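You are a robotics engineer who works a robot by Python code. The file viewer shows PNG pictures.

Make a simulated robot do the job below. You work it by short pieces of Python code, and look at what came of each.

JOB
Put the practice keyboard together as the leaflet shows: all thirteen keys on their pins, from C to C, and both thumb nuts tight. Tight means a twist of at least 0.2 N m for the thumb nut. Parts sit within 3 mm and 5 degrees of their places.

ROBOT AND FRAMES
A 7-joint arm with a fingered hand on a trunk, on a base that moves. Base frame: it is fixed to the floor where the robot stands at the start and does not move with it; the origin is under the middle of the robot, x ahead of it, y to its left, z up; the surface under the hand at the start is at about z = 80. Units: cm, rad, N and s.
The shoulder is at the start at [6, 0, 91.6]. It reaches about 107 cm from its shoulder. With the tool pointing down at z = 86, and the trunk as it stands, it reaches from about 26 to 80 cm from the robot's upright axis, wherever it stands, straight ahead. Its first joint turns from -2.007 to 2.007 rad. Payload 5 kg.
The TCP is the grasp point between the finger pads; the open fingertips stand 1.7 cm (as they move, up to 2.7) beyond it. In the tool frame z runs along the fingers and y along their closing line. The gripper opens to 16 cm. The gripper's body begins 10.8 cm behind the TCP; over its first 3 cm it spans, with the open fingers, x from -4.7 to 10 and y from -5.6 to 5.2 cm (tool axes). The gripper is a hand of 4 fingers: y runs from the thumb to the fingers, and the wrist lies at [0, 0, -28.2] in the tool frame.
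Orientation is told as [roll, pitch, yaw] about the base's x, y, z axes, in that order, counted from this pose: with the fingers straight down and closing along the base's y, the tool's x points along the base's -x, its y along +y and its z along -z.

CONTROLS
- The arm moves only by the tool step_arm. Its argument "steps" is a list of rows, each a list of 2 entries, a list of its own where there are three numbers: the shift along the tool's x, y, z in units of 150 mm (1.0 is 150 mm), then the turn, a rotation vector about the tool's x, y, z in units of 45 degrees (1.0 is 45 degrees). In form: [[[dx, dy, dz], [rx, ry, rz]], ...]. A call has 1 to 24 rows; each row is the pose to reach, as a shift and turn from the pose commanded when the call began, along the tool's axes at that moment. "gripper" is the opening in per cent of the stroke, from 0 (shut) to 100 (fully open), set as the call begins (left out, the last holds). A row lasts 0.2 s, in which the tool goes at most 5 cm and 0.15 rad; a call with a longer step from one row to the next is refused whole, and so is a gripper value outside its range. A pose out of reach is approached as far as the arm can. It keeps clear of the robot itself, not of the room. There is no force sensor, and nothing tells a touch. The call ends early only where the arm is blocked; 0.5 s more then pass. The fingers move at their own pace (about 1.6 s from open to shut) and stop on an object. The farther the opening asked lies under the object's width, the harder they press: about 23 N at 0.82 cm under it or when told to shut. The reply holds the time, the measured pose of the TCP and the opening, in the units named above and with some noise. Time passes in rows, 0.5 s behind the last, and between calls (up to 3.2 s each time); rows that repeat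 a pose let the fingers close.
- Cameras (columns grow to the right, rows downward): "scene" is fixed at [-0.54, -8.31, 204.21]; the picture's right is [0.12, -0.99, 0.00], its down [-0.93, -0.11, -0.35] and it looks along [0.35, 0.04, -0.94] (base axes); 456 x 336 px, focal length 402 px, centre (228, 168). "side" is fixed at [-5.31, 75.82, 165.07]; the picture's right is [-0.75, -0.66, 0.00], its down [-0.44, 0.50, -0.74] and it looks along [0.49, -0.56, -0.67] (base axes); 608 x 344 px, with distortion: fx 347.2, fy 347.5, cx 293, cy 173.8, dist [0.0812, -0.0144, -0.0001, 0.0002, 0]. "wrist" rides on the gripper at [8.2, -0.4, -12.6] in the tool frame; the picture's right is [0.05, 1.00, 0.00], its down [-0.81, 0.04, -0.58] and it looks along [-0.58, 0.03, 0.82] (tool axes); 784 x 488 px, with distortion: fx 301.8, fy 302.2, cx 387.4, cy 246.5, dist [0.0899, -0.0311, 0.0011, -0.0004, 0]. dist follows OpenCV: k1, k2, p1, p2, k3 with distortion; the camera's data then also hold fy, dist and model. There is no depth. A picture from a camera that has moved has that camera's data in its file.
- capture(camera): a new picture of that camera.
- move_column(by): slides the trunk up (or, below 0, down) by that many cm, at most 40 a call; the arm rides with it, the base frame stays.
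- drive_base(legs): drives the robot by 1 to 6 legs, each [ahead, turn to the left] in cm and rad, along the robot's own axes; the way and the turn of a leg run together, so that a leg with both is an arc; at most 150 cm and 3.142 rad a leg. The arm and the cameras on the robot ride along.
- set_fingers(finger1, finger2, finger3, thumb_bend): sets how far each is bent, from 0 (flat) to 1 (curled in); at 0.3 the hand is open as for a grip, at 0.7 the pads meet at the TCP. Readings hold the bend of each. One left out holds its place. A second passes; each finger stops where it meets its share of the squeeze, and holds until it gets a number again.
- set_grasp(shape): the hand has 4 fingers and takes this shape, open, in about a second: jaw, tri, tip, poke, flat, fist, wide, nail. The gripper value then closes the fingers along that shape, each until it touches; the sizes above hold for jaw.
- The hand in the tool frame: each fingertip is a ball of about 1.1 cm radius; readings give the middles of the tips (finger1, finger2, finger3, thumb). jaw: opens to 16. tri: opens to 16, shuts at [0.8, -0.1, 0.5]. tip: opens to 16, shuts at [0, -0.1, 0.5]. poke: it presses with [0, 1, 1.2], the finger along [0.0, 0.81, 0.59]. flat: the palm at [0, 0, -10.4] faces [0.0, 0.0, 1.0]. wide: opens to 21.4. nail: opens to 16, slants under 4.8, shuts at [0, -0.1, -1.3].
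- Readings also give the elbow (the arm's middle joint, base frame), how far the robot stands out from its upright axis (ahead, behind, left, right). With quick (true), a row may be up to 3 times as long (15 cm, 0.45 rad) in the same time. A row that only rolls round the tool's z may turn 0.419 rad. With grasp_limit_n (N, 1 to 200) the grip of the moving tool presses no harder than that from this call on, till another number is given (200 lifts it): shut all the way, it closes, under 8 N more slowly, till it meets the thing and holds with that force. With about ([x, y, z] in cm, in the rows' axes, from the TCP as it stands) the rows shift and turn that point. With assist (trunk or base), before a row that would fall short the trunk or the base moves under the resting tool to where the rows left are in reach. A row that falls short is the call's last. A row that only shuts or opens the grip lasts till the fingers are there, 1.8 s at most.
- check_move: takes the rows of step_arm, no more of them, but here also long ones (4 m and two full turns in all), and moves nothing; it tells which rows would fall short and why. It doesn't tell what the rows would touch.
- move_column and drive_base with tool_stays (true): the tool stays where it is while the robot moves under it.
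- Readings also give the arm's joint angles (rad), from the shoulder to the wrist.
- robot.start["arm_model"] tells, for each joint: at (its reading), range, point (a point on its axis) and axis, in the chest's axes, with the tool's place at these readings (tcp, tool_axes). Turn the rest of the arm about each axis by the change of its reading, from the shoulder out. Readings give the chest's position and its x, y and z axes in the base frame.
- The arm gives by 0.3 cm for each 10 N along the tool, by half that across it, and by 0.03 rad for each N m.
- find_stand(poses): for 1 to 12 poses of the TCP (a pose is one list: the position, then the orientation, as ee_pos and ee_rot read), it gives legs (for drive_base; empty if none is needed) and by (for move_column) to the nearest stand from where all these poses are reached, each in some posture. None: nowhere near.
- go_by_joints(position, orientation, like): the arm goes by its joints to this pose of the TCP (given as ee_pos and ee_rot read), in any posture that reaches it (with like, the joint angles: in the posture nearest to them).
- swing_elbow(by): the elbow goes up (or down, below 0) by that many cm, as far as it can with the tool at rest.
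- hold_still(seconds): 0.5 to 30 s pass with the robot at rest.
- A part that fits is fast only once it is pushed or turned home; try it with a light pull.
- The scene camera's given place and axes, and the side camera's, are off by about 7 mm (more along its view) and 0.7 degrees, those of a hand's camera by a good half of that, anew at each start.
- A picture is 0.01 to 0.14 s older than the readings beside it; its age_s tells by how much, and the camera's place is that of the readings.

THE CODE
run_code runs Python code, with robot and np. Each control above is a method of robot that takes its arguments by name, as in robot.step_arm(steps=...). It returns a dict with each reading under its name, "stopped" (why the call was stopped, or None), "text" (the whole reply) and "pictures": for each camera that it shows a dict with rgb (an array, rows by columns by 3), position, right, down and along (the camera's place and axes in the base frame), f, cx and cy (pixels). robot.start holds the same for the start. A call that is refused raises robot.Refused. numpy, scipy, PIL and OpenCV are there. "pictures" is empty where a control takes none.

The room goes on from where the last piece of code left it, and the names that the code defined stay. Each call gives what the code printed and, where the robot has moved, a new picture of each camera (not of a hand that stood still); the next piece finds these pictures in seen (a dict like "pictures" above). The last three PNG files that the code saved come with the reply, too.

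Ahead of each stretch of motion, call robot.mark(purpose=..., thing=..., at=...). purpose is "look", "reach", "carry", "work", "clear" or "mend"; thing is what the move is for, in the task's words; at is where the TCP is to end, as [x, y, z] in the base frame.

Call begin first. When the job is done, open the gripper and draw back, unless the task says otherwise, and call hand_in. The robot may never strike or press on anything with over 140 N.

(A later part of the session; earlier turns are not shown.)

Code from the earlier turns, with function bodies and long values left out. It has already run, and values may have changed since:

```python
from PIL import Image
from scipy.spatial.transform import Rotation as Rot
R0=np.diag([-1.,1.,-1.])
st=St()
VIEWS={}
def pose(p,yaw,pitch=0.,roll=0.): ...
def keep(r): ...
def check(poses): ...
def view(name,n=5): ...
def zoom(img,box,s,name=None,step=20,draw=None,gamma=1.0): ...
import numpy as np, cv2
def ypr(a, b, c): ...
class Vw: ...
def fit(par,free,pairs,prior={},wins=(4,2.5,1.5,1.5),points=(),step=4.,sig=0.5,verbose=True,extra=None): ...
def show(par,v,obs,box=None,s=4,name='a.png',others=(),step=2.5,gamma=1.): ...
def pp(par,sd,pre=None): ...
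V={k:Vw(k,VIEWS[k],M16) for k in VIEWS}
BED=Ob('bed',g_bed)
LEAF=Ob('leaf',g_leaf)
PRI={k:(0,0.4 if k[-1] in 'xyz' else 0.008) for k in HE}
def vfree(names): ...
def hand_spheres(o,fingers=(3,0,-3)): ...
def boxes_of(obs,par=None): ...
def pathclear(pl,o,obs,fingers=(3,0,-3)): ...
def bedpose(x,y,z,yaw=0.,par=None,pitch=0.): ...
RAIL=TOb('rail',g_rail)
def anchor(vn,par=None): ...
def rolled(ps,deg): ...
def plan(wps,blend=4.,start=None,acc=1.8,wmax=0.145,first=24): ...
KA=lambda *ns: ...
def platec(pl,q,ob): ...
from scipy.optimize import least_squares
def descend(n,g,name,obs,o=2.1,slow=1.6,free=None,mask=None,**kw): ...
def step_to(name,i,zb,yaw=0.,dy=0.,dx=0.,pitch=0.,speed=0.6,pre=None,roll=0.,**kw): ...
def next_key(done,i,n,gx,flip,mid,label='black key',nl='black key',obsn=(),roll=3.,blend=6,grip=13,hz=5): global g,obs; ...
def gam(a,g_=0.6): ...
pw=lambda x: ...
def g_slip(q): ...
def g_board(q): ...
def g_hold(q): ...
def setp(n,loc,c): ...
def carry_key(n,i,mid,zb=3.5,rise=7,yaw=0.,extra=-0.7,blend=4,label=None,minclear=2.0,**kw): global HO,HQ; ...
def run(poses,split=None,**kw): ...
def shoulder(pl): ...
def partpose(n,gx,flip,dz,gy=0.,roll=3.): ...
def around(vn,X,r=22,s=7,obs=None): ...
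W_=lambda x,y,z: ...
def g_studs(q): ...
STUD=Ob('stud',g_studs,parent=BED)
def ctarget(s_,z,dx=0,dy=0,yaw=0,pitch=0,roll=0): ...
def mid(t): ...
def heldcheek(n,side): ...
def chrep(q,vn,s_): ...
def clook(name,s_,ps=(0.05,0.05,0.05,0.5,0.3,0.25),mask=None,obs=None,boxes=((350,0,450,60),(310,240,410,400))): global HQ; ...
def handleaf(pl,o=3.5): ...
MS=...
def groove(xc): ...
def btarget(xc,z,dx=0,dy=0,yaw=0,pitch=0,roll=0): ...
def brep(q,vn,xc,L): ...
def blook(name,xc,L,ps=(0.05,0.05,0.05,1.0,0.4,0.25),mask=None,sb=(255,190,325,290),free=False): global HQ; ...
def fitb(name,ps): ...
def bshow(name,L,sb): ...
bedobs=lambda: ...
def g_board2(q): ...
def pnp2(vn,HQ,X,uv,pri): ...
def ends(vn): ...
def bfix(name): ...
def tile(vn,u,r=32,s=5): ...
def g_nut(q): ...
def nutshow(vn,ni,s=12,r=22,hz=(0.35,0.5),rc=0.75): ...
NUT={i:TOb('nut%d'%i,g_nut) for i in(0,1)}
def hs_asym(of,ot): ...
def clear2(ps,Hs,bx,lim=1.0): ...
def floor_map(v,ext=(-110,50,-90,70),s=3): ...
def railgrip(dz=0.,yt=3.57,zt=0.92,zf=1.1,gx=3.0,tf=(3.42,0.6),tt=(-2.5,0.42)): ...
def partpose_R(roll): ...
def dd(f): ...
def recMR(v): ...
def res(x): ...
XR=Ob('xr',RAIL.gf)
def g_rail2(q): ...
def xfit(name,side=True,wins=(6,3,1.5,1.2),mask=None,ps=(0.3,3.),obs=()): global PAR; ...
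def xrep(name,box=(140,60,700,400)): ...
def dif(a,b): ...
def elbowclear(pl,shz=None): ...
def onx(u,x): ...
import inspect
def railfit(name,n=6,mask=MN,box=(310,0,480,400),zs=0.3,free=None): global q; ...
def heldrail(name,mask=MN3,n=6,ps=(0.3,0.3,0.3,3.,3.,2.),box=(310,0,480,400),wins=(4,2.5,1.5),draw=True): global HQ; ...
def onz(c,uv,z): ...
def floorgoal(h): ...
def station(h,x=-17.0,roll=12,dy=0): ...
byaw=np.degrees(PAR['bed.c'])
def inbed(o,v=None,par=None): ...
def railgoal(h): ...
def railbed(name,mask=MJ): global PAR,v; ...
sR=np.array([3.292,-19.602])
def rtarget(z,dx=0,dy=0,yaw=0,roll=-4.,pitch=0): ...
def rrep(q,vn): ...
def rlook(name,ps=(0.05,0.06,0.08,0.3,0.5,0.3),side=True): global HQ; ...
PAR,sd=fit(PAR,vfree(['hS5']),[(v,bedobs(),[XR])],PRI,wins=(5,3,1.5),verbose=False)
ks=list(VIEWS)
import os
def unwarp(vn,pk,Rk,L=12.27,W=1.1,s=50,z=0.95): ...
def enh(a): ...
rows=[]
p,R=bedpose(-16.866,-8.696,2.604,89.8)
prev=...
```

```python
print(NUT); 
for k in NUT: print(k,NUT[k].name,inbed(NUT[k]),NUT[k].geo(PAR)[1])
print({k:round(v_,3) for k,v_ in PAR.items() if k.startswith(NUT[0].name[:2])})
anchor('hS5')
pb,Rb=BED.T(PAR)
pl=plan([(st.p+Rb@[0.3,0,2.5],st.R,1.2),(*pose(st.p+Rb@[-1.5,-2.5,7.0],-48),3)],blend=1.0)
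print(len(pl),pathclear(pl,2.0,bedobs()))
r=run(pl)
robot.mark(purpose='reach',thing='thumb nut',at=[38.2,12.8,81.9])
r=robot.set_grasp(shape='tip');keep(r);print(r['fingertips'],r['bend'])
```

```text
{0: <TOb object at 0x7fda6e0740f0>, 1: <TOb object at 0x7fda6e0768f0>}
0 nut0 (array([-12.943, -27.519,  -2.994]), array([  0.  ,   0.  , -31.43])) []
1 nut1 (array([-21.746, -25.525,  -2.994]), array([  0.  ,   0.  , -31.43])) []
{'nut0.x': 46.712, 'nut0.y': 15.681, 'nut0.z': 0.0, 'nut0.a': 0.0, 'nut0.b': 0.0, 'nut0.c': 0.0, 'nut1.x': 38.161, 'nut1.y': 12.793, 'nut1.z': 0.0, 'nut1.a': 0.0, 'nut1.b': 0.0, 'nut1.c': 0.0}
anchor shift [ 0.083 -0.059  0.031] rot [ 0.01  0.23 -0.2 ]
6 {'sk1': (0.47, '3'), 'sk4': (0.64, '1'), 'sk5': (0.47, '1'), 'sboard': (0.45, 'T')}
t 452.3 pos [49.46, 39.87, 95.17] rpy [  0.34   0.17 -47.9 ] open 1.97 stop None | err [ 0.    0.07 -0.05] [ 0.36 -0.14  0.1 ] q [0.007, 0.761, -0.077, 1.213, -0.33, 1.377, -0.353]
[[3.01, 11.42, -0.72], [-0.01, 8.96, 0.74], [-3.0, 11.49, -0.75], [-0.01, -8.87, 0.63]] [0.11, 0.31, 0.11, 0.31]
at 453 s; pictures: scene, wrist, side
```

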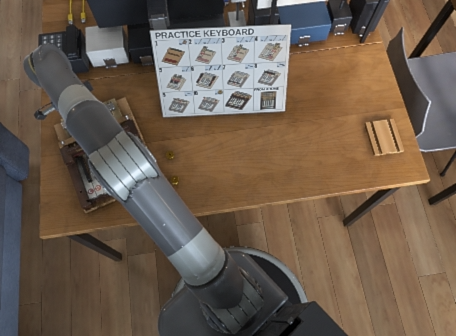

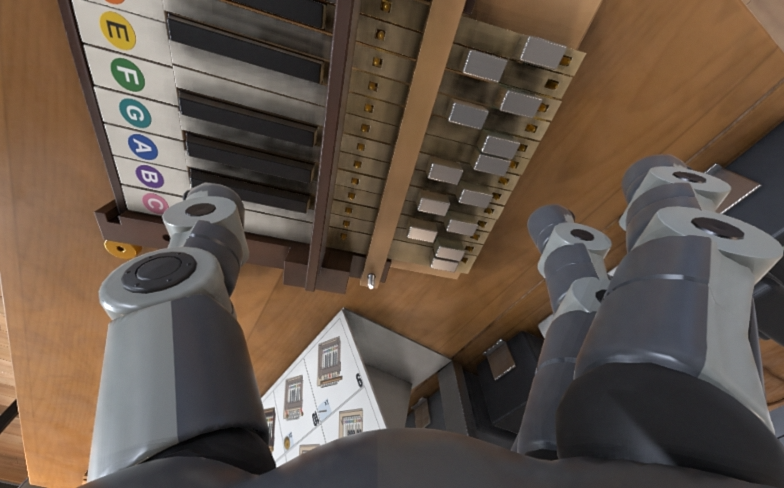

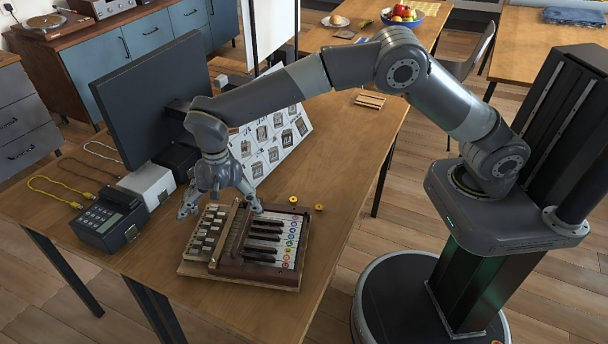

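```python
def hs_tip(o,spare='flat'):
    A=hand_spheres(o,fingers=(0,));A[A[:,4]==1,4]=3;A[A[:,4]==0,4]=1;S_=[A]
    m=np.array([4.2,-10.8])
    chains={'flat':[np.array([12.45,-1.4]),np.array([10.9,-3.7]),np.array([8.3,-6.6]),m],'drift':[np.array([10.0,0.17]),np.array([9.4,-2.55]),np.array([7.7,-6.05]),m]}
    for k in (['flat','drift'] if spare=='both' else [spare] if spare else []):
        c=list(zip(chains[k],(1.2,1.2,1.35,1.45)))
        for x,fi in ((3,0),(-3,2)):
            S_.append([(x,*(A_+(B_-A_)*s_),ra+(rb-ra)*s_,fi) for (A_,ra),(B_,rb) in zip(c[:-1],c[1:]) for s_ in np.linspace(0,1,6)])
    return np.vstack(S_)
def pathclear2(pl,Hs,obs,lim=1.5,start=None):
    bx=boxes_of(obs);best={};seq=[start or (st.p,st.R)]+list(pl)
    for i,(a,b) in enumerate(zip(seq[:-1],seq[1:])):
        for t in (0.5,1):
            R=Rot.from_rotvec(Rot.from_matrix(b[1]@a[1].T).as_rotvec()*t).as_matrix()@a[1]
            for k,v_ in clear2((a[0]+(b[0]-a[0])*t,R),Hs,bx,lim).items():
                if k not in best or v_[0]<best[k][0]:best[k]=(*v_,i)
    return best
def leafclear(pl,Hs):
    pL,RL=LEAF.T(PAR);H=np.vstack([Hs[:,:4],[[8.2,0,-13,2.5],[0,0,-14,6],[0,0,-20,5.5],[0,0,-28,6]]]);o=[]
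    for ps in pl:
        L=(H[:,:3]@ps[1].T+ps[0]-pL)@RL;o.append((np.sqrt(np.maximum(np.maximum(-L[:,0],L[:,0]-30.1),0)**2+np.maximum(abs(L[:,1])-21.1,0)**2+np.maximum(L[:,2],0)**2)-H[:,3]).min())
    return round(min(o),1)
n1=NUT[1].T(PAR)[0];YN=57.
wps=[pose([41,19,92.5],40),(*pose(n1+[0,0,5.0],YN),2.5)]
pl=plan(wps,blend=3)
print(len(pl),pathclear2(pl[:9],hs_tip(16),bedobs()),pathclear2(pl[8:],hs_tip(8),bedobs(),start=pl[7]),leafclear(pl,hs_tip(16)))
print(clear2(pose(n1+[0,0,1.85],YN),hs_tip(3.8,'both'),boxes_of(bedobs()),2.0))
rr=check(pl)
if 'every row' in rr['text']:
    r=run(pl,gripper=24);print(r['fingertips'],r['opening'],r['bend'])
```

```text
17 {} {'scR': (1.49, '2', 6)} 15.8
{}
17 rows; check: every row is in reach
fingertips at the last pose, as now bent (base frame): [[27.1, 16.5, 85.6], [30.8, 17.6, 84.2], [30.2, 21.6, 85.6], [45.8, 8.0, 84.3]]
t 457.2 pos [38.33, 12.83, 85.06] rpy [-0.06 -0.11 57.24] open 3.7 stop None | err [0.17 0.04 0.08] [ 0.07 -0.11  0.24] q [0.545, 0.374, 0.26, 2.225, -0.342, 0.648, -2.03]
[[2.97, 12.51, -1.47], [0.03, 2.89, 0.78], [-3.01, 12.49, -1.5], [-0.02, -3.27, 0.46]] 3.7 [0.01, 0.61, 0.02, 0.61]
at 457 s; pictures: scene, wrist, side
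```

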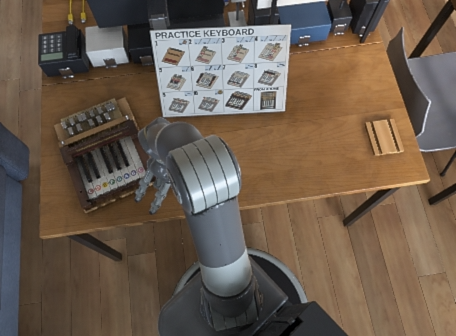

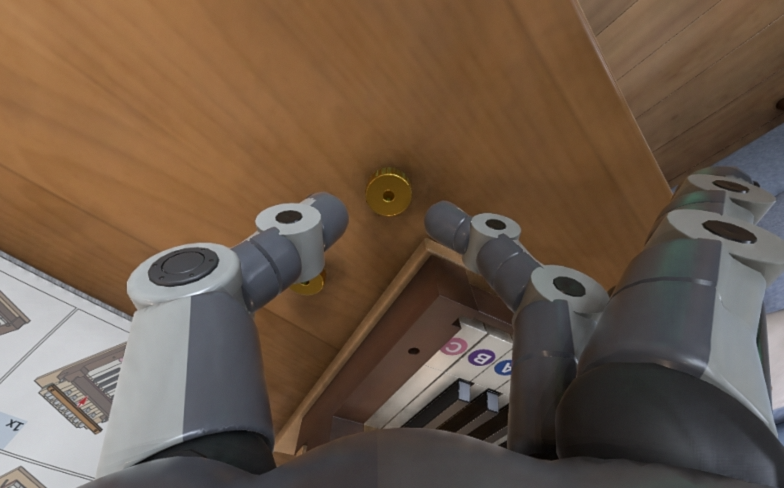

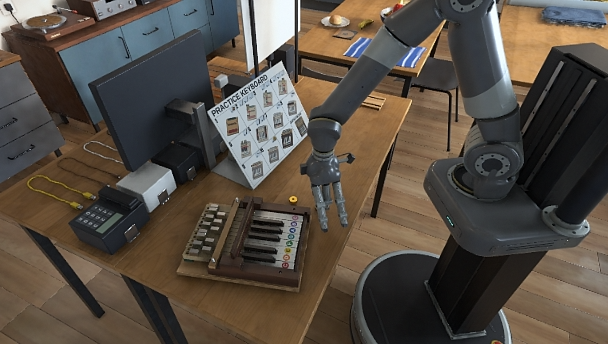

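```python
MT2=[[(85,488),(122,290),(130,250),(245,228),(250,200),(310,186),(350,195),(352,235),(330,255),(330,285),(265,320),(280,488)],[(500,488),(505,315),(465,262),(420,240),(420,198),(470,196),(530,212),(560,260),(640,245),(665,170),(784,160),(784,488)],MS[2]]
view('nA',8);V['nA']=Vw('nA',VIEWS['nA'],MT2);v=V['nA']
PAR,sd=fit(PAR,vfree(['nA']),[(v,bedobs(),[])],PRI,wins=(6,3,1.5),verbose=False);pp(PAR,sd,'nA')
show(PAR,v,[NUT[1]]+bedobs(),(280,140,540,440),4,'a.png')
zoom(VIEWS['nA']['rgb'],(355,155,425,225),12,'b.png',10,gamma=0.7);
g_=NUT[1].geo(PAR);print(len(g_),[type(a) for a in g_], len(g_[0]));print(g_[0][:3] if isinstance(g_[0],list) else g_[0].shape)
print([k for k in PAR if k.startswith('n')][:40])
```

```text
nA~x=-0.077(0.014) nA~y=0.174(0.028) nA~z=-0.080(0.030) nA~a=-0.298(0.072) nA~b=-0.168(0.053) nA~c=-0.117(0.057)
2 [<class 'numpy.ndarray'>, <class 'numpy.ndarray'>] 34
(34, 10)
['n_L', 'n_t', 'n_h', 'n_ft', 'n_fh', 'n_fl', 'n_fz', 'nut0.x', 'nut0.y', 'nut0.z', 'nut0.a', 'nut0.b', 'nut0.c', 'nut1.x', 'nut1.y', 'nut1.z', 'nut1.a', 'nut1.b', 'nut1.c', 'nA~x', 'nA~y', 'nA~z', 'nA~a', 'nA~b', 'nA~c']
at 457 s; pictures: a.png, b.png
```

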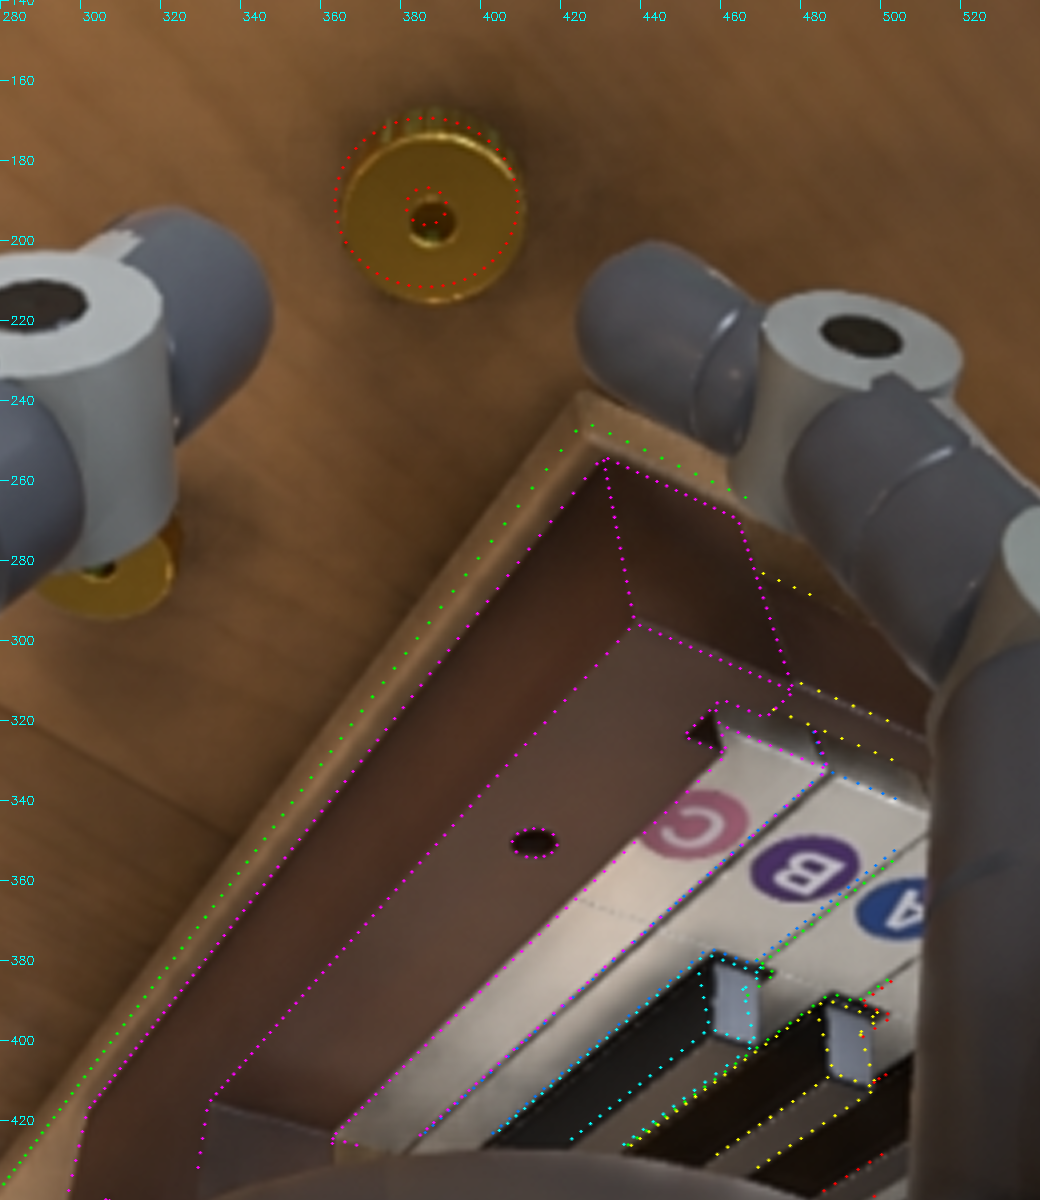

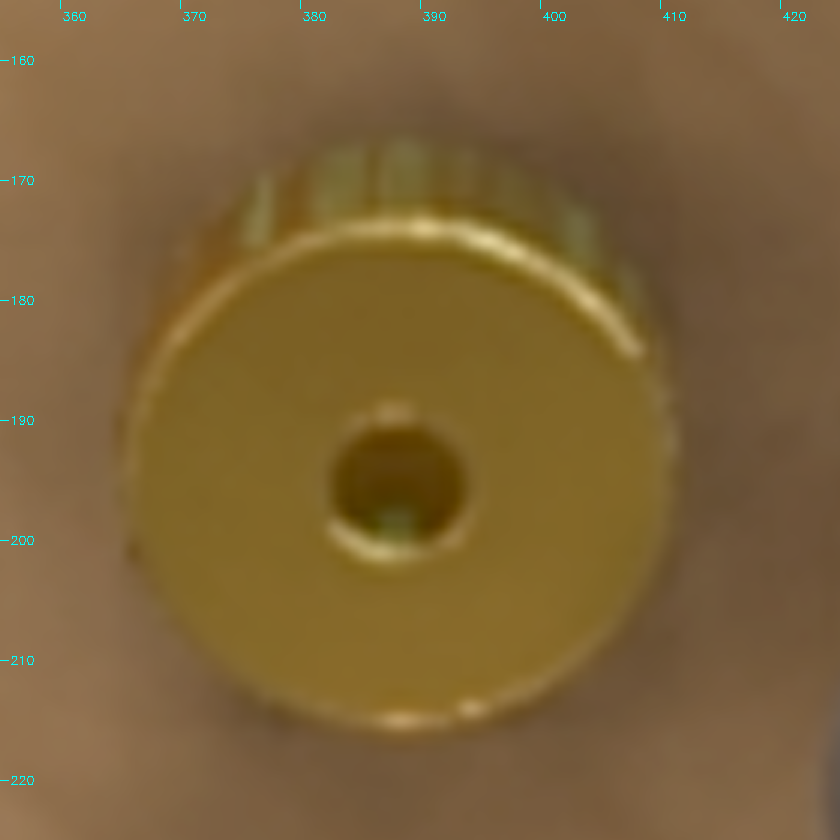

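```python
print(np.round(g_[0][[0,1,23,24,25,33]],3))
from scipy.ndimage import map_coordinates
def circfit(vn,c0,zt,R0_=1.35,hole=0.34,par=None,use=lambda th:True,win=0.22,draw=None,axis=None):
    """centre (base frame, at height zt) of a nut's top face from its hole edge and its rim, by yellowness and darkness"""
    par=par or PAR;v=V[vn];c=v.cam(par);im=VIEWS[vn]['rgb'].astype(np.float32)
    g=np.log(im.mean(2)+8);ye=(im[...,1]-im[...,2])/(im[...,1]+im[...,2]+10)
    th=np.linspace(0,2*np.pi,48,endpoint=False);c0=np.array(c0[:2],float);out={}
    for key,R_,ch,sg,w in (('hole',hole,g,1,0.16),('rim',R0_,ye,-1,win)):
        cc=c0.copy()
        for it in range(3):
            rr=np.linspace(R_-w,R_+w,45);X=np.stack([cc[0]+np.cos(th)[:,None]*rr,cc[1]+np.sin(th)[:,None]*rr,zt+0*th[:,None]*rr],-1)
            uv=c.proj(X.reshape(-1,3));P=map_coordinates(ch,[uv[:,1],uv[:,0]],order=3,mode='nearest').reshape(len(th),-1)
            mk=map_coordinates(v.mask,[uv[:,1],uv[:,0]],order=0,mode='constant',cval=1).reshape(len(th),-1).max(1)>0
            D=sg*np.gradient(cv2.GaussianBlur(P,(9,1),2),axis=1);k=D[:,2:-2].argmax(1)+2;re=rr[k];st_=D.max(1)
            d=c.p[:2]-cc;facing=(np.cos(th)*d[0]+np.sin(th)*d[1])/np.linalg.norm(c.p-np.r_[cc,zt])
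            ok=(st_>0.3*np.median(st_))&((~mk&(facing<0.08)) if key=='rim' else True)
            if ok.sum()<8: break
            s=least_squares(lambda x:np.r_[(x[0]*np.cos(th)+x[1]*np.sin(th)+x[2]-re)[ok],0.0*(x[2]-R_)],[0,0,R_],loss='soft_l1',f_scale=0.015)
            cc=cc+s.x[:2]
        else:
            out[key]=(cc.round(3),round(s.x[2],3),int(ok.sum()),round(float(np.median(abs(s.fun))),3))
            if key=='hole': c0=cc.copy()
    return out
tz=NUT[1].T(PAR)[0][2]
c=v.cam(PAR);c0=onz(c,np.array([388.2,195.3]),tz+1.51);print(c0)
print(circfit('nA',c0,tz+1.51))
```

```text
[[ 1.332  0.     1.514  1.287  0.345  1.514  0.     0.     1.     0.   ]
 [ 1.287  0.345  1.514  1.154  0.666  1.514  0.     0.     1.     0.   ]
 [ 1.287 -0.345  1.514  1.332 -0.     1.514  0.     0.     1.     0.   ]
 [ 0.307  0.     1.514  0.249  0.181  1.514  0.     0.     1.     0.   ]
 [ 0.249  0.181  1.514  0.095  0.292  1.514  0.     0.     1.     0.   ]
 [ 0.249 -0.181  1.514  0.307 -0.     1.514  0.     0.     1.     0.   ]]
[ 0.         30.         81.48967482]
{}
at 457 s; pictures: none, as the robot has not moved
```

```python
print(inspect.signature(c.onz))
c0=np.array(c.onz(np.array([[388.2,195.3]]),tz+1.51)).ravel();print(c0)
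o=circfit('nA',c0,tz+1.51);print(o)
ph,Rh=v.hand(PAR);print(ph)
```

```text
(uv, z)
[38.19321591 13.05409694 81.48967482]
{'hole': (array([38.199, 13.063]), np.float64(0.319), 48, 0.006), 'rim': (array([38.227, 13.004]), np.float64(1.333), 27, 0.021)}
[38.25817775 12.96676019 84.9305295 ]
at 457 s; pictures: none, as the robot has not moved
```

```python
PAR['nut1.x'],PAR['nut1.y']=38.21,13.04
anchor('nA');n1=NUT[1].T(PAR)[0]
g=pose(n1+[0,0,2.0],YN)
r=run(plan([(*g,0.9)],blend=0));print(r['fingertips'],r['opening'])
view('nB',8);V['nB']=Vw('nB',VIEWS['nB'],MT2);v=V['nB']
PAR,sd=fit(PAR,vfree(['nB']),[(v,bedobs(),[])],PRI,wins=(6,3,1.5),verbose=False);pp(PAR,sd,'nB')
o=circfit('nB',n1,tz+1.51);print(o)
ph,Rh=v.hand(PAR);print(ph,'nut top in tool',Rh.T@(np.r_[o['hole'][0],tz+1.51]-ph))
show(PAR,v,[NUT[1]]+bedobs(),(280,140,540,440),4,'a.png')
```

```text
anchor shift [ 0.098  0.174 -0.049] rot [-0.23 -0.3   0.06]
t 458.4 pos [38.16, 12.99, 82.05] rpy [-0.06 -0.11 57.07] open 3.7 stop None | err [-0.05 -0.05  0.07] [ 0.06 -0.11  0.07] q [0.518, 0.443, 0.236, 2.229, -0.356, 0.565, -1.972]
[[2.97, 12.51, -1.47], [0.03, 2.89, 0.78], [-3.01, 12.49, -1.5], [-0.02, -3.27, 0.46]] 3.7
nB~x=-0.010(0.016) nB~y=0.102(0.034) nB~z=-0.058(0.027) nB~a=-0.295(0.080) nB~b=-0.063(0.093) nB~c=-0.142(0.078)
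{'hole': (array([38.203, 13.027]), np.float64(0.318), 48, 0.008), 'rim': (array([38.13 , 12.913]), np.float64(1.408), 27, 0.035)}
[38.25334063 13.0599353  81.98188648] nut top in tool [0.05419641 0.02627621 0.49220275]
at 458 s; pictures: scene, wrist, side, a.png
```

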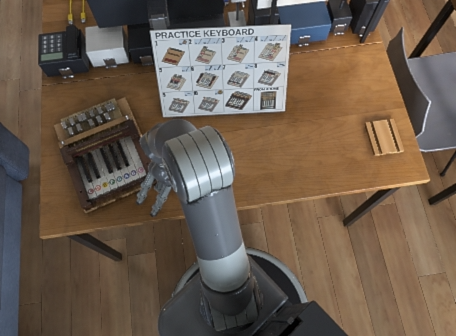

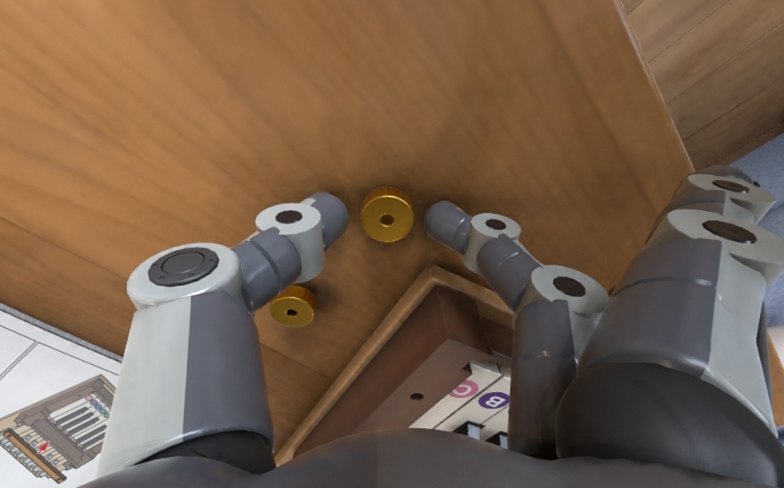

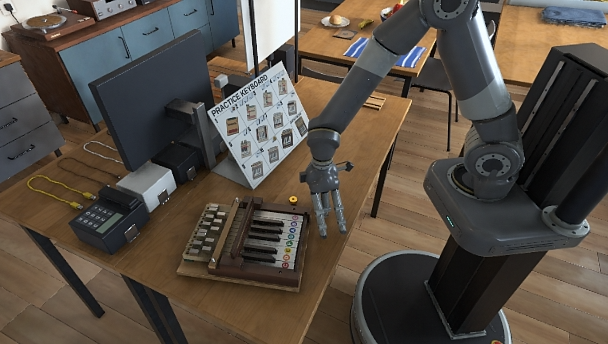

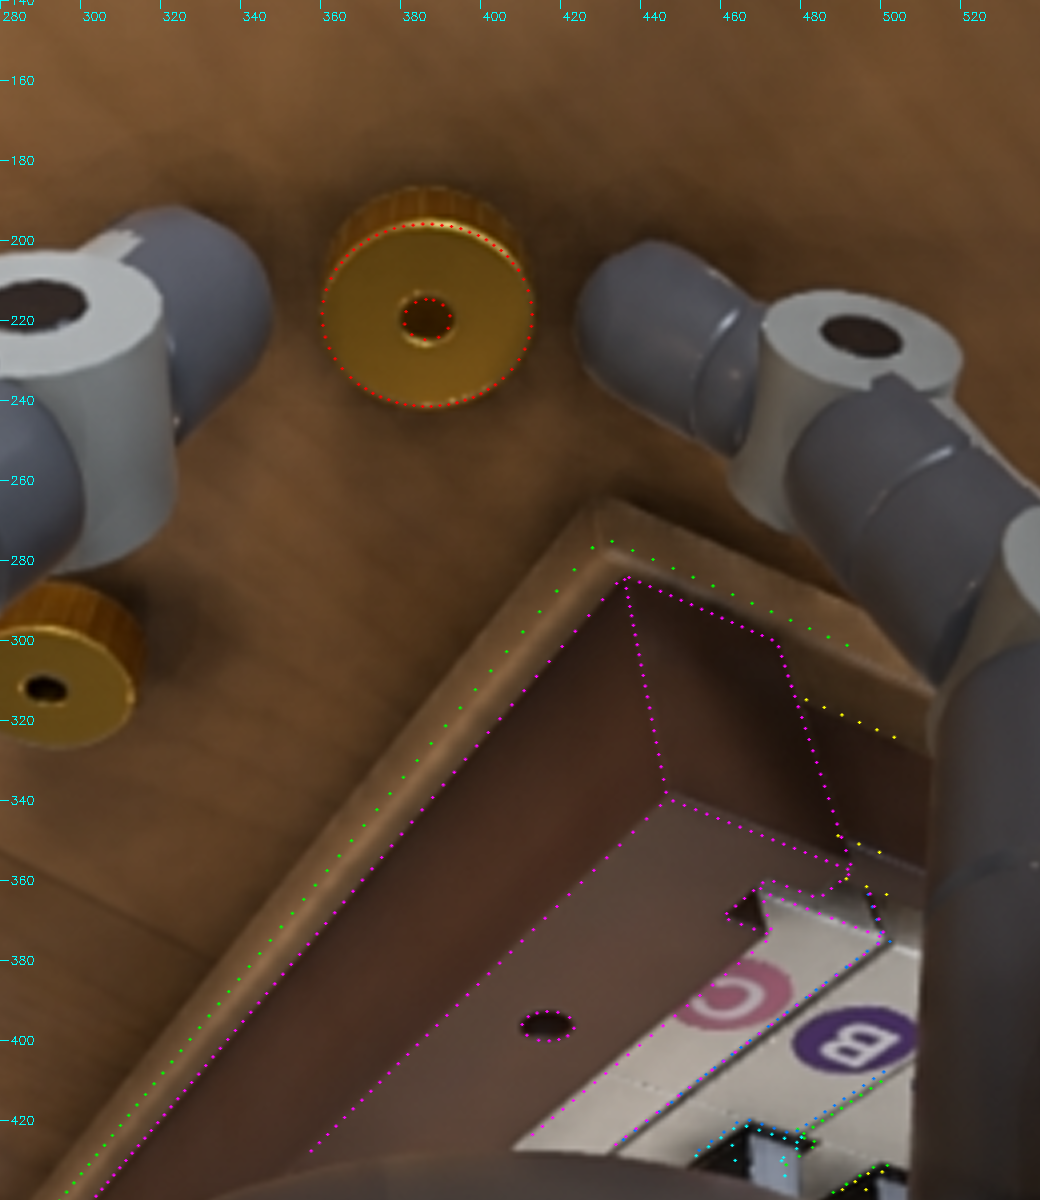

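```python
anchor('nB')
r=run([(st.p+[0,0,-0.03],st.R)]*3,gripper=12,grasp_limit_n=8);print(r['fingertips'],r['opening'],r['bend'])
robot.mark(purpose='carry',thing='thumb nut',at=[float(a) for a in bedpose(sR[0],sR[1],6.3)[0]])
r=run(plan([(st.p+[0,0,3.5],st.R,1.0)],blend=0));print(r['fingertips'],r['opening'],r['bend'])
view('nC',8);V['nC']=Vw('nC',VIEWS['nC'],MT2);v=V['nC']
zoom(VIEWS['nC']['rgb'],(300,160,480,280),6,'a.png',10,gamma=0.8);
```

```text
anchor shift [0.043 0.02  0.002] rot [-0.21 -0.14 -0.03]
t 460.1 pos [38.29, 12.92, 81.76] rpy [-0.06 -0.11 57.07] open 2.34 stop None | err [ 0.04 -0.14 -0.19] [0.28 0.03 0.09] q [0.518, 0.445, 0.234, 2.229, -0.358, 0.562, -1.969]
[[2.98, 10.21, 0.21], [0.04, 2.14, 0.63], [-2.97, 10.12, 0.08], [-0.05, -2.4, 0.42]] 2.34 [0.21, 0.65, 0.21, 0.64]
t 461.4 pos [38.32, 12.93, 85.48] rpy [-0.06 -0.23 57.07] open 2.34 stop None | err [ 0.07 -0.13  0.03] [ 0.37 -0.03  0.09] q [0.55, 0.363, 0.267, 2.224, -0.342, 0.661, -2.033]
[[3.04, 9.83, 0.44], [0.04, 2.14, 0.63], [-2.98, 9.55, 0.54], [-0.05, -2.4, 0.42]] 2.34 [0.24, 0.65, 0.27, 0.64]
at 461 s; pictures: scene, wrist, side, a.png
```

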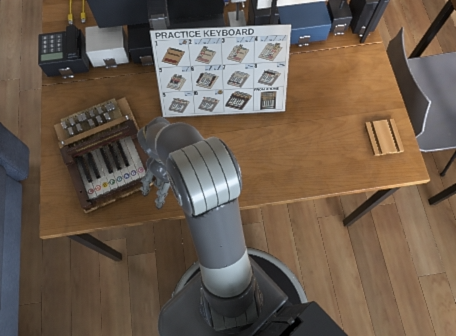

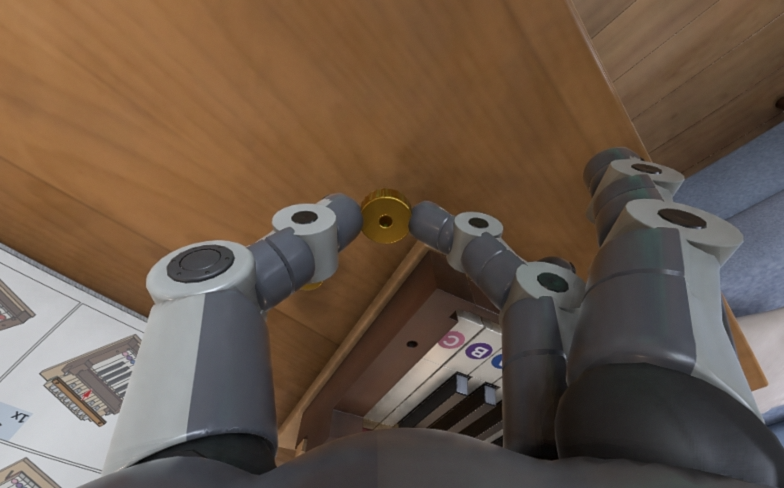

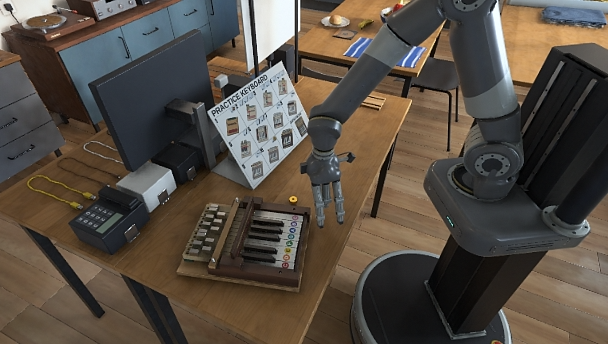

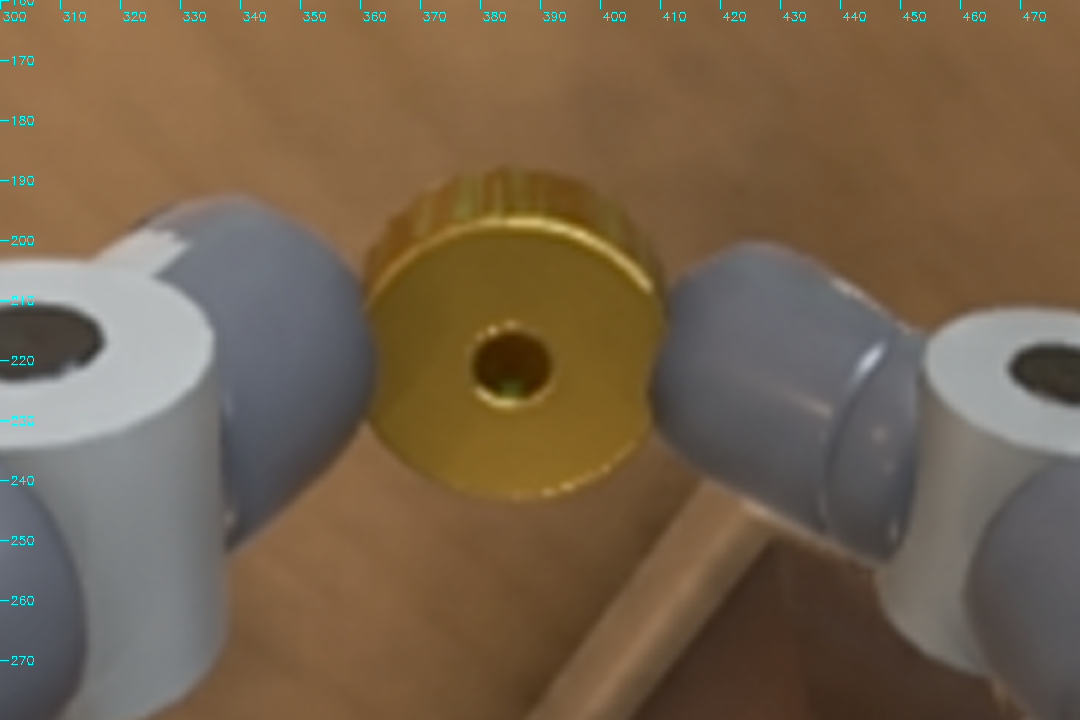

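```python
def hs_tip(o,spare='flat'):
    A=hand_spheres(o,fingers=(0,));A[A[:,4]==1,4]=3;A[A[:,4]==0,4]=1;S_=[A]
    m=np.array([4.2,-10.8])
    chains={'flat':[np.array([12.45,-1.4]),np.array([10.9,-3.7]),np.array([8.3,-6.6]),m],'drift':[np.array([9.6,0.55]),np.array([9.2,-2.25]),np.array([7.6,-5.9]),m]}
    for k in (['flat','drift'] if spare=='both' else [spare] if spare else []):
        c=list(zip(chains[k],(1.2,1.2,1.35,1.45)))
        for x,fi in ((3,0),(-3,2)):
            S_.append([(x,*(A_+(B_-A_)*s_),ra+(rb-ra)*s_,fi) for (A_,ra),(B_,rb) in zip(c[:-1],c[1:]) for s_ in np.linspace(0,1,6)])
    return np.vstack(S_)
def obs2(): return bedobs()+[XR]
def nut_intool(vn,x=None,z=None,guess=(385.2,221.0)):
    """hole centre of the nut's top in the tool frame, for a given tool x or tool z"""
    v=V[vn];c=v.cam(PAR);ph,Rh=v.hand(PAR);zt=(ph+Rh@[0,0,0.4])[2]
    c0=np.array(c.onz(np.array([guess]),zt)).ravel();o=circfit(vn,c0,zt);X=np.r_[o['hole'][0],zt]
    a=Rh.T@(c.p-ph);b=Rh.T@(X-ph);s=(x-a[0])/(b[0]-a[0]) if x is not None else (z-a[2])/(b[2]-a[2])
    return a+(b-a)*s,c.proj(X[None])[0],o['hole'][1]*s
print(nut_intool('nC',x=0.05),nut_intool('nC',z=0.45),nut_intool('nB',z=0.492,guess=(386.7,219.5)))
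NT=nut_intool('nC',x=0.04)[0]
def ngoal(S_,zb,psi,roll=0.,nt=None):
    """hand pose that puts the held nut's bottom on the stud's axis at bed height zb"""
    nt=NT if nt is None else nt
    p=bedpose(S_[0],S_[1],zb+1.51)[0];R=rolled(pose(p,psi+byaw-90),roll)[1];return (p-R@nt,R)
st.p,st.R=V['nC'].hand(PAR)
g=ngoal(sR,4.95,86)
wps=[pose([41,16,91.5],50),(g[0]+[-5,-4,3.6],pose([0,0,0],33)[1]),(g[0]+[0,0,3.2],g[1],3),(*g,1.0)]
pl=plan(wps,blend=1.8)
print(len(pl),pathclear2(pl,hs_tip(2.6,'drift'),obs2()),leafclear(pl,hs_tip(2.6,'drift')))
rr=check(pl)
```

```text
(array([ 0.05      , -0.04179012,  0.35790074]), array([385.32280991, 220.94282889]), np.float64(0.3209659105507732)) (array([-0.00479704, -0.03908719,  0.45      ]), array([385.32280991, 220.94282889]), np.float64(0.3232292592477248)) (array([0.05577591, 0.02635684, 0.492     ]), array([386.68198422, 219.54267516]), np.float64(0.3182164609749124))
12 {'sboard': (1.24, '1', 11)} 7.8
12 rows; check: every row is in reach
fingertips at the last pose, as now bent (base frame): [[49.2, 38.3, 89.4], [55.4, 32.9, 89.2], [54.6, 40.8, 89.3], [57.5, 28.9, 89.3]]
at 461 s; pictures: scene, wrist, side
```

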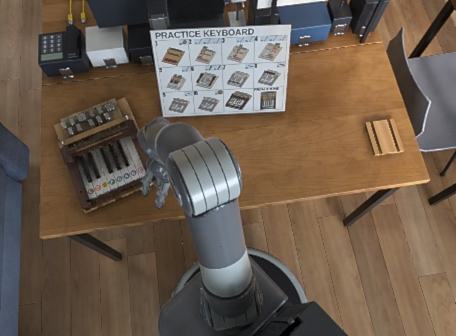

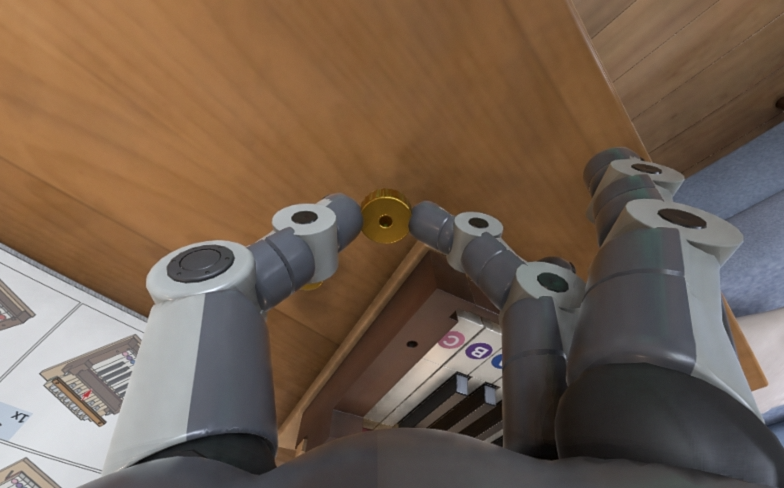

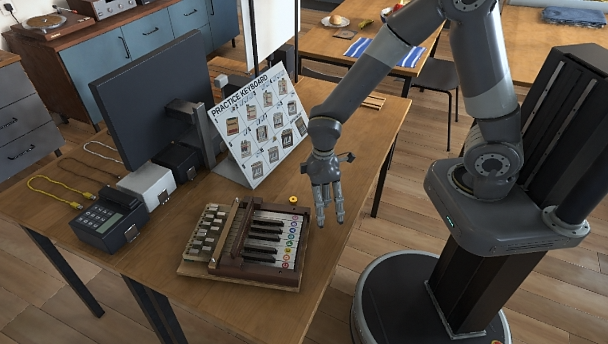

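```python
r=run(pl);print(r['fingertips'],r['opening'])
MP=[[(100,488),(138,295),(145,250),(262,228),(268,198),(335,186),(366,200),(366,235),(342,262),(342,290),(280,320),(282,488)],[(495,488),(495,310),(452,262),(404,240),(404,198),(460,195),(515,205),(540,255),(575,245),(580,140),(700,150),(750,230),(745,320),(784,420),(784,488)],MS[2],[(356,186),(415,186),(415,248),(356,248)]]
def nlook(name,S_,mask=MP,guess=(385.2,221.0),x=0.04,held=True,box=(230,60,560,400)):
    global PAR,v,NT
    view(name,8);V[name]=Vw(name,VIEWS[name],mask);v=V[name]
    PAR,sd=fit(PAR,vfree([name]),[(v,obs2(),[])],PRI,wins=(5,3,1.5,1.2),step=2.5,verbose=False);pp(PAR,sd,name)
    ph,Rh=v.hand(PAR);pb,Rb=BED.T(PAR)
    print('TCP in bed vs stud',(Rb.T@(ph-pb)-np.r_[S_,0]).round(3),'angles',np.degrees(Rot.from_matrix(Rb.T@Rh@R0).as_euler('xyz')).round(2)+[0,0,90])
    if held:
        nt,uv,hr=nut_intool(name,x=x,guess=guess);NT=nt
        print('nut top in tool',nt.round(3),uv.round(2),round(hr,3),'bottom vs stud',(Rb.T@(ph+Rh@(nt+[0,0,1.51])-pb)-np.r_[S_,0]).round(3))
    show(PAR,v,obs2()+[STUD],box,3,'a.png')
    zoom(VIEWS[name]['rgb'],(330,150,440,260),8,'b.png',10,gamma=0.7)
nlook('nD',sR)
```

```text
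t 464.2 pos [56.37, 30.87, 89.77] rpy [ 0.46  0.23 27.9 ] open 2.33 stop None | err [-0.08 -0.09 -0.04] [0.3  0.42 0.47] q [0.319, 0.81, 0.161, 1.279, -0.469, 1.255, -1.693]
[[3.04, 9.83, 0.44], [0.04, 2.14, 0.63], [-2.98, 9.55, 0.54], [-0.05, -2.4, 0.42]] 2.33
nD~x=-0.041(0.004) nD~y=0.010(0.005) nD~z=-0.144(0.009) nD~a=0.089(0.038) nD~b=-0.057(0.027) nD~c=-0.135(0.016)
TCP in bed vs stud [-0.08   0.056  6.685] angles [ 0.51  0.2  86.25]
nut top in tool [ 0.04  -0.046  0.348] [385.22 221.21] 0.315 bottom vs stud [-0.128  0.03   4.827]
at 464 s; pictures: scene, wrist, side, a.png, b.png
```

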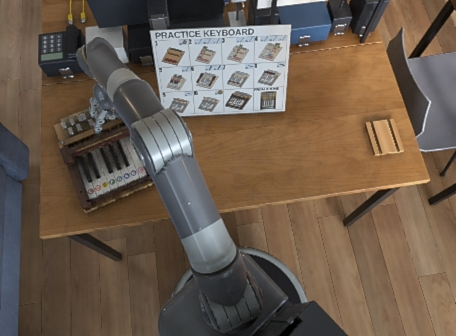

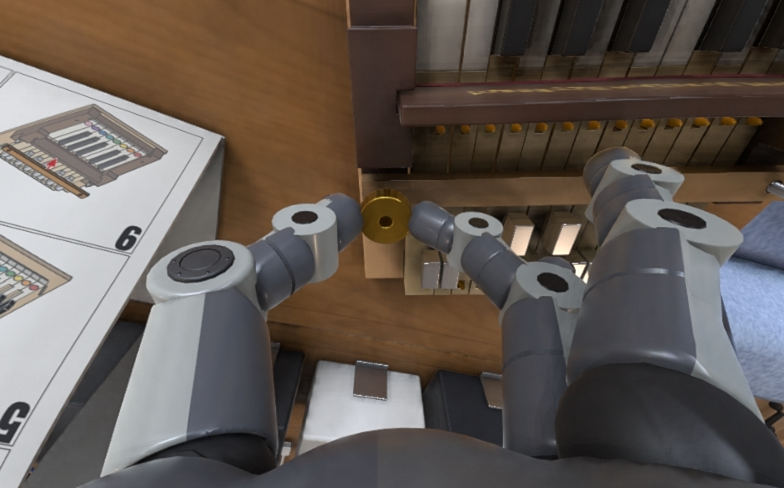

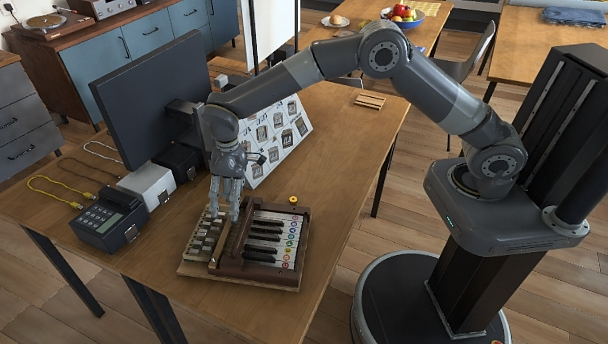

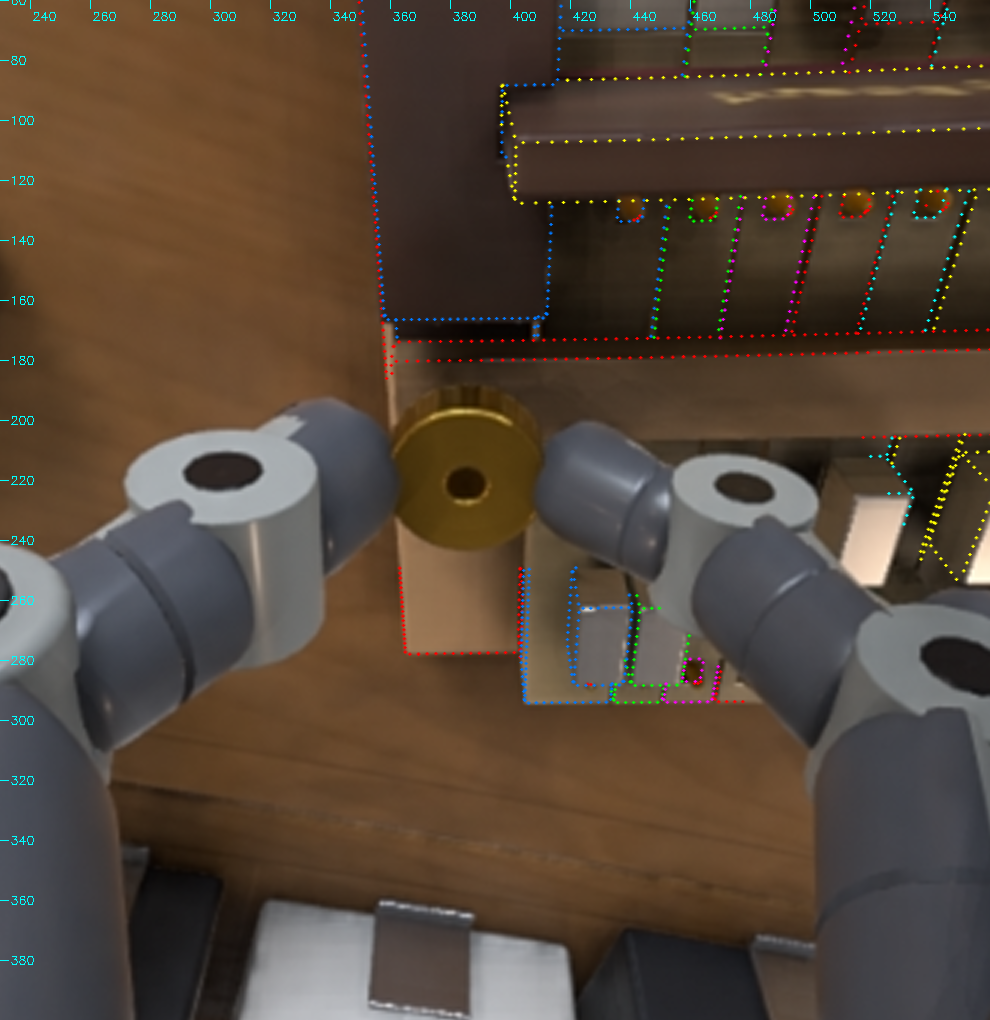

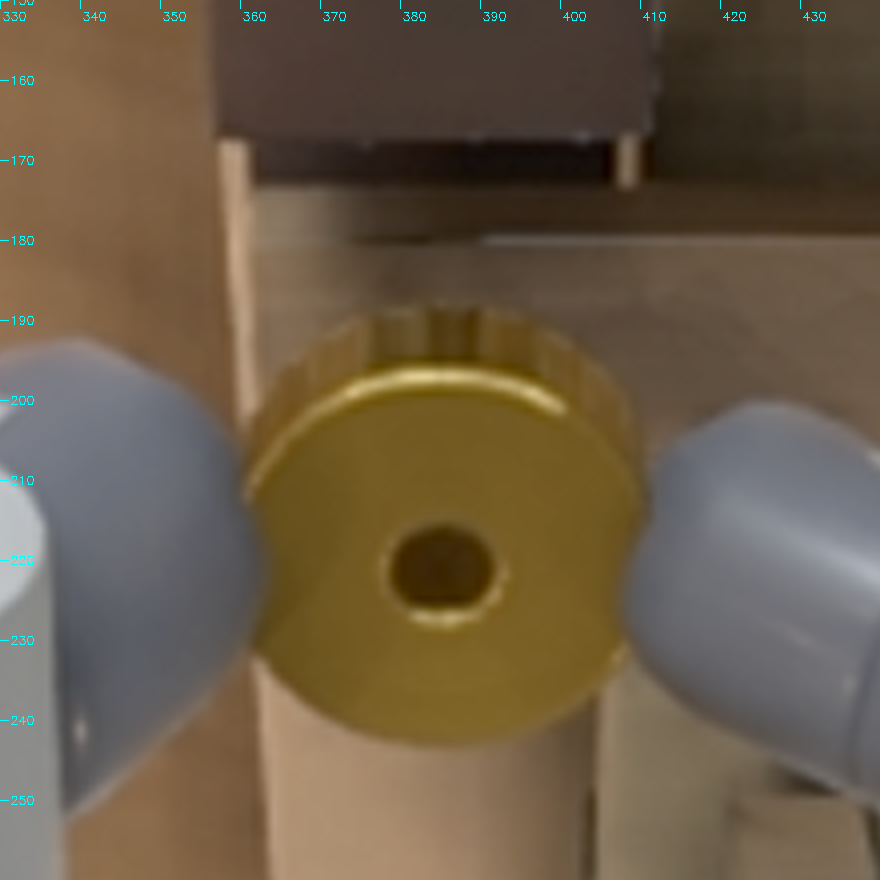

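```python
anchor('nD')
g=ngoal(sR,4.52,86)
r=run([g,g]);nlook('nE',sR)
```

```text
anchor shift [-0.114 -0.048 -0.15 ] rot [0.36 0.41 0.25]
t 464.9 pos [56.3, 30.99, 89.49] rpy [-0.23  0.06 27.27] open 2.33 stop None | err [-0.15  0.03  0.14] [-0.23 -0.05 -0.15] q [0.309, 0.815, 0.154, 1.278, -0.475, 1.246, -1.674]
nE~x=-0.010(0.004) nE~y=0.069(0.005) nE~z=-0.192(0.009) nE~a=0.007(0.038) nE~b=-0.102(0.026) nE~c=-0.147(0.016)
TCP in bed vs stud [0.077 0.177 6.327] angles [-2.400e-01 -5.000e-02  8.575e+01]
nut top in tool [ 0.04  -0.046  0.35 ] [385.22 221.19] 0.314 bottom vs stud [0.034 0.126 4.467]
at 465 s; pictures: scene, wrist, side, a.png, b.png
```

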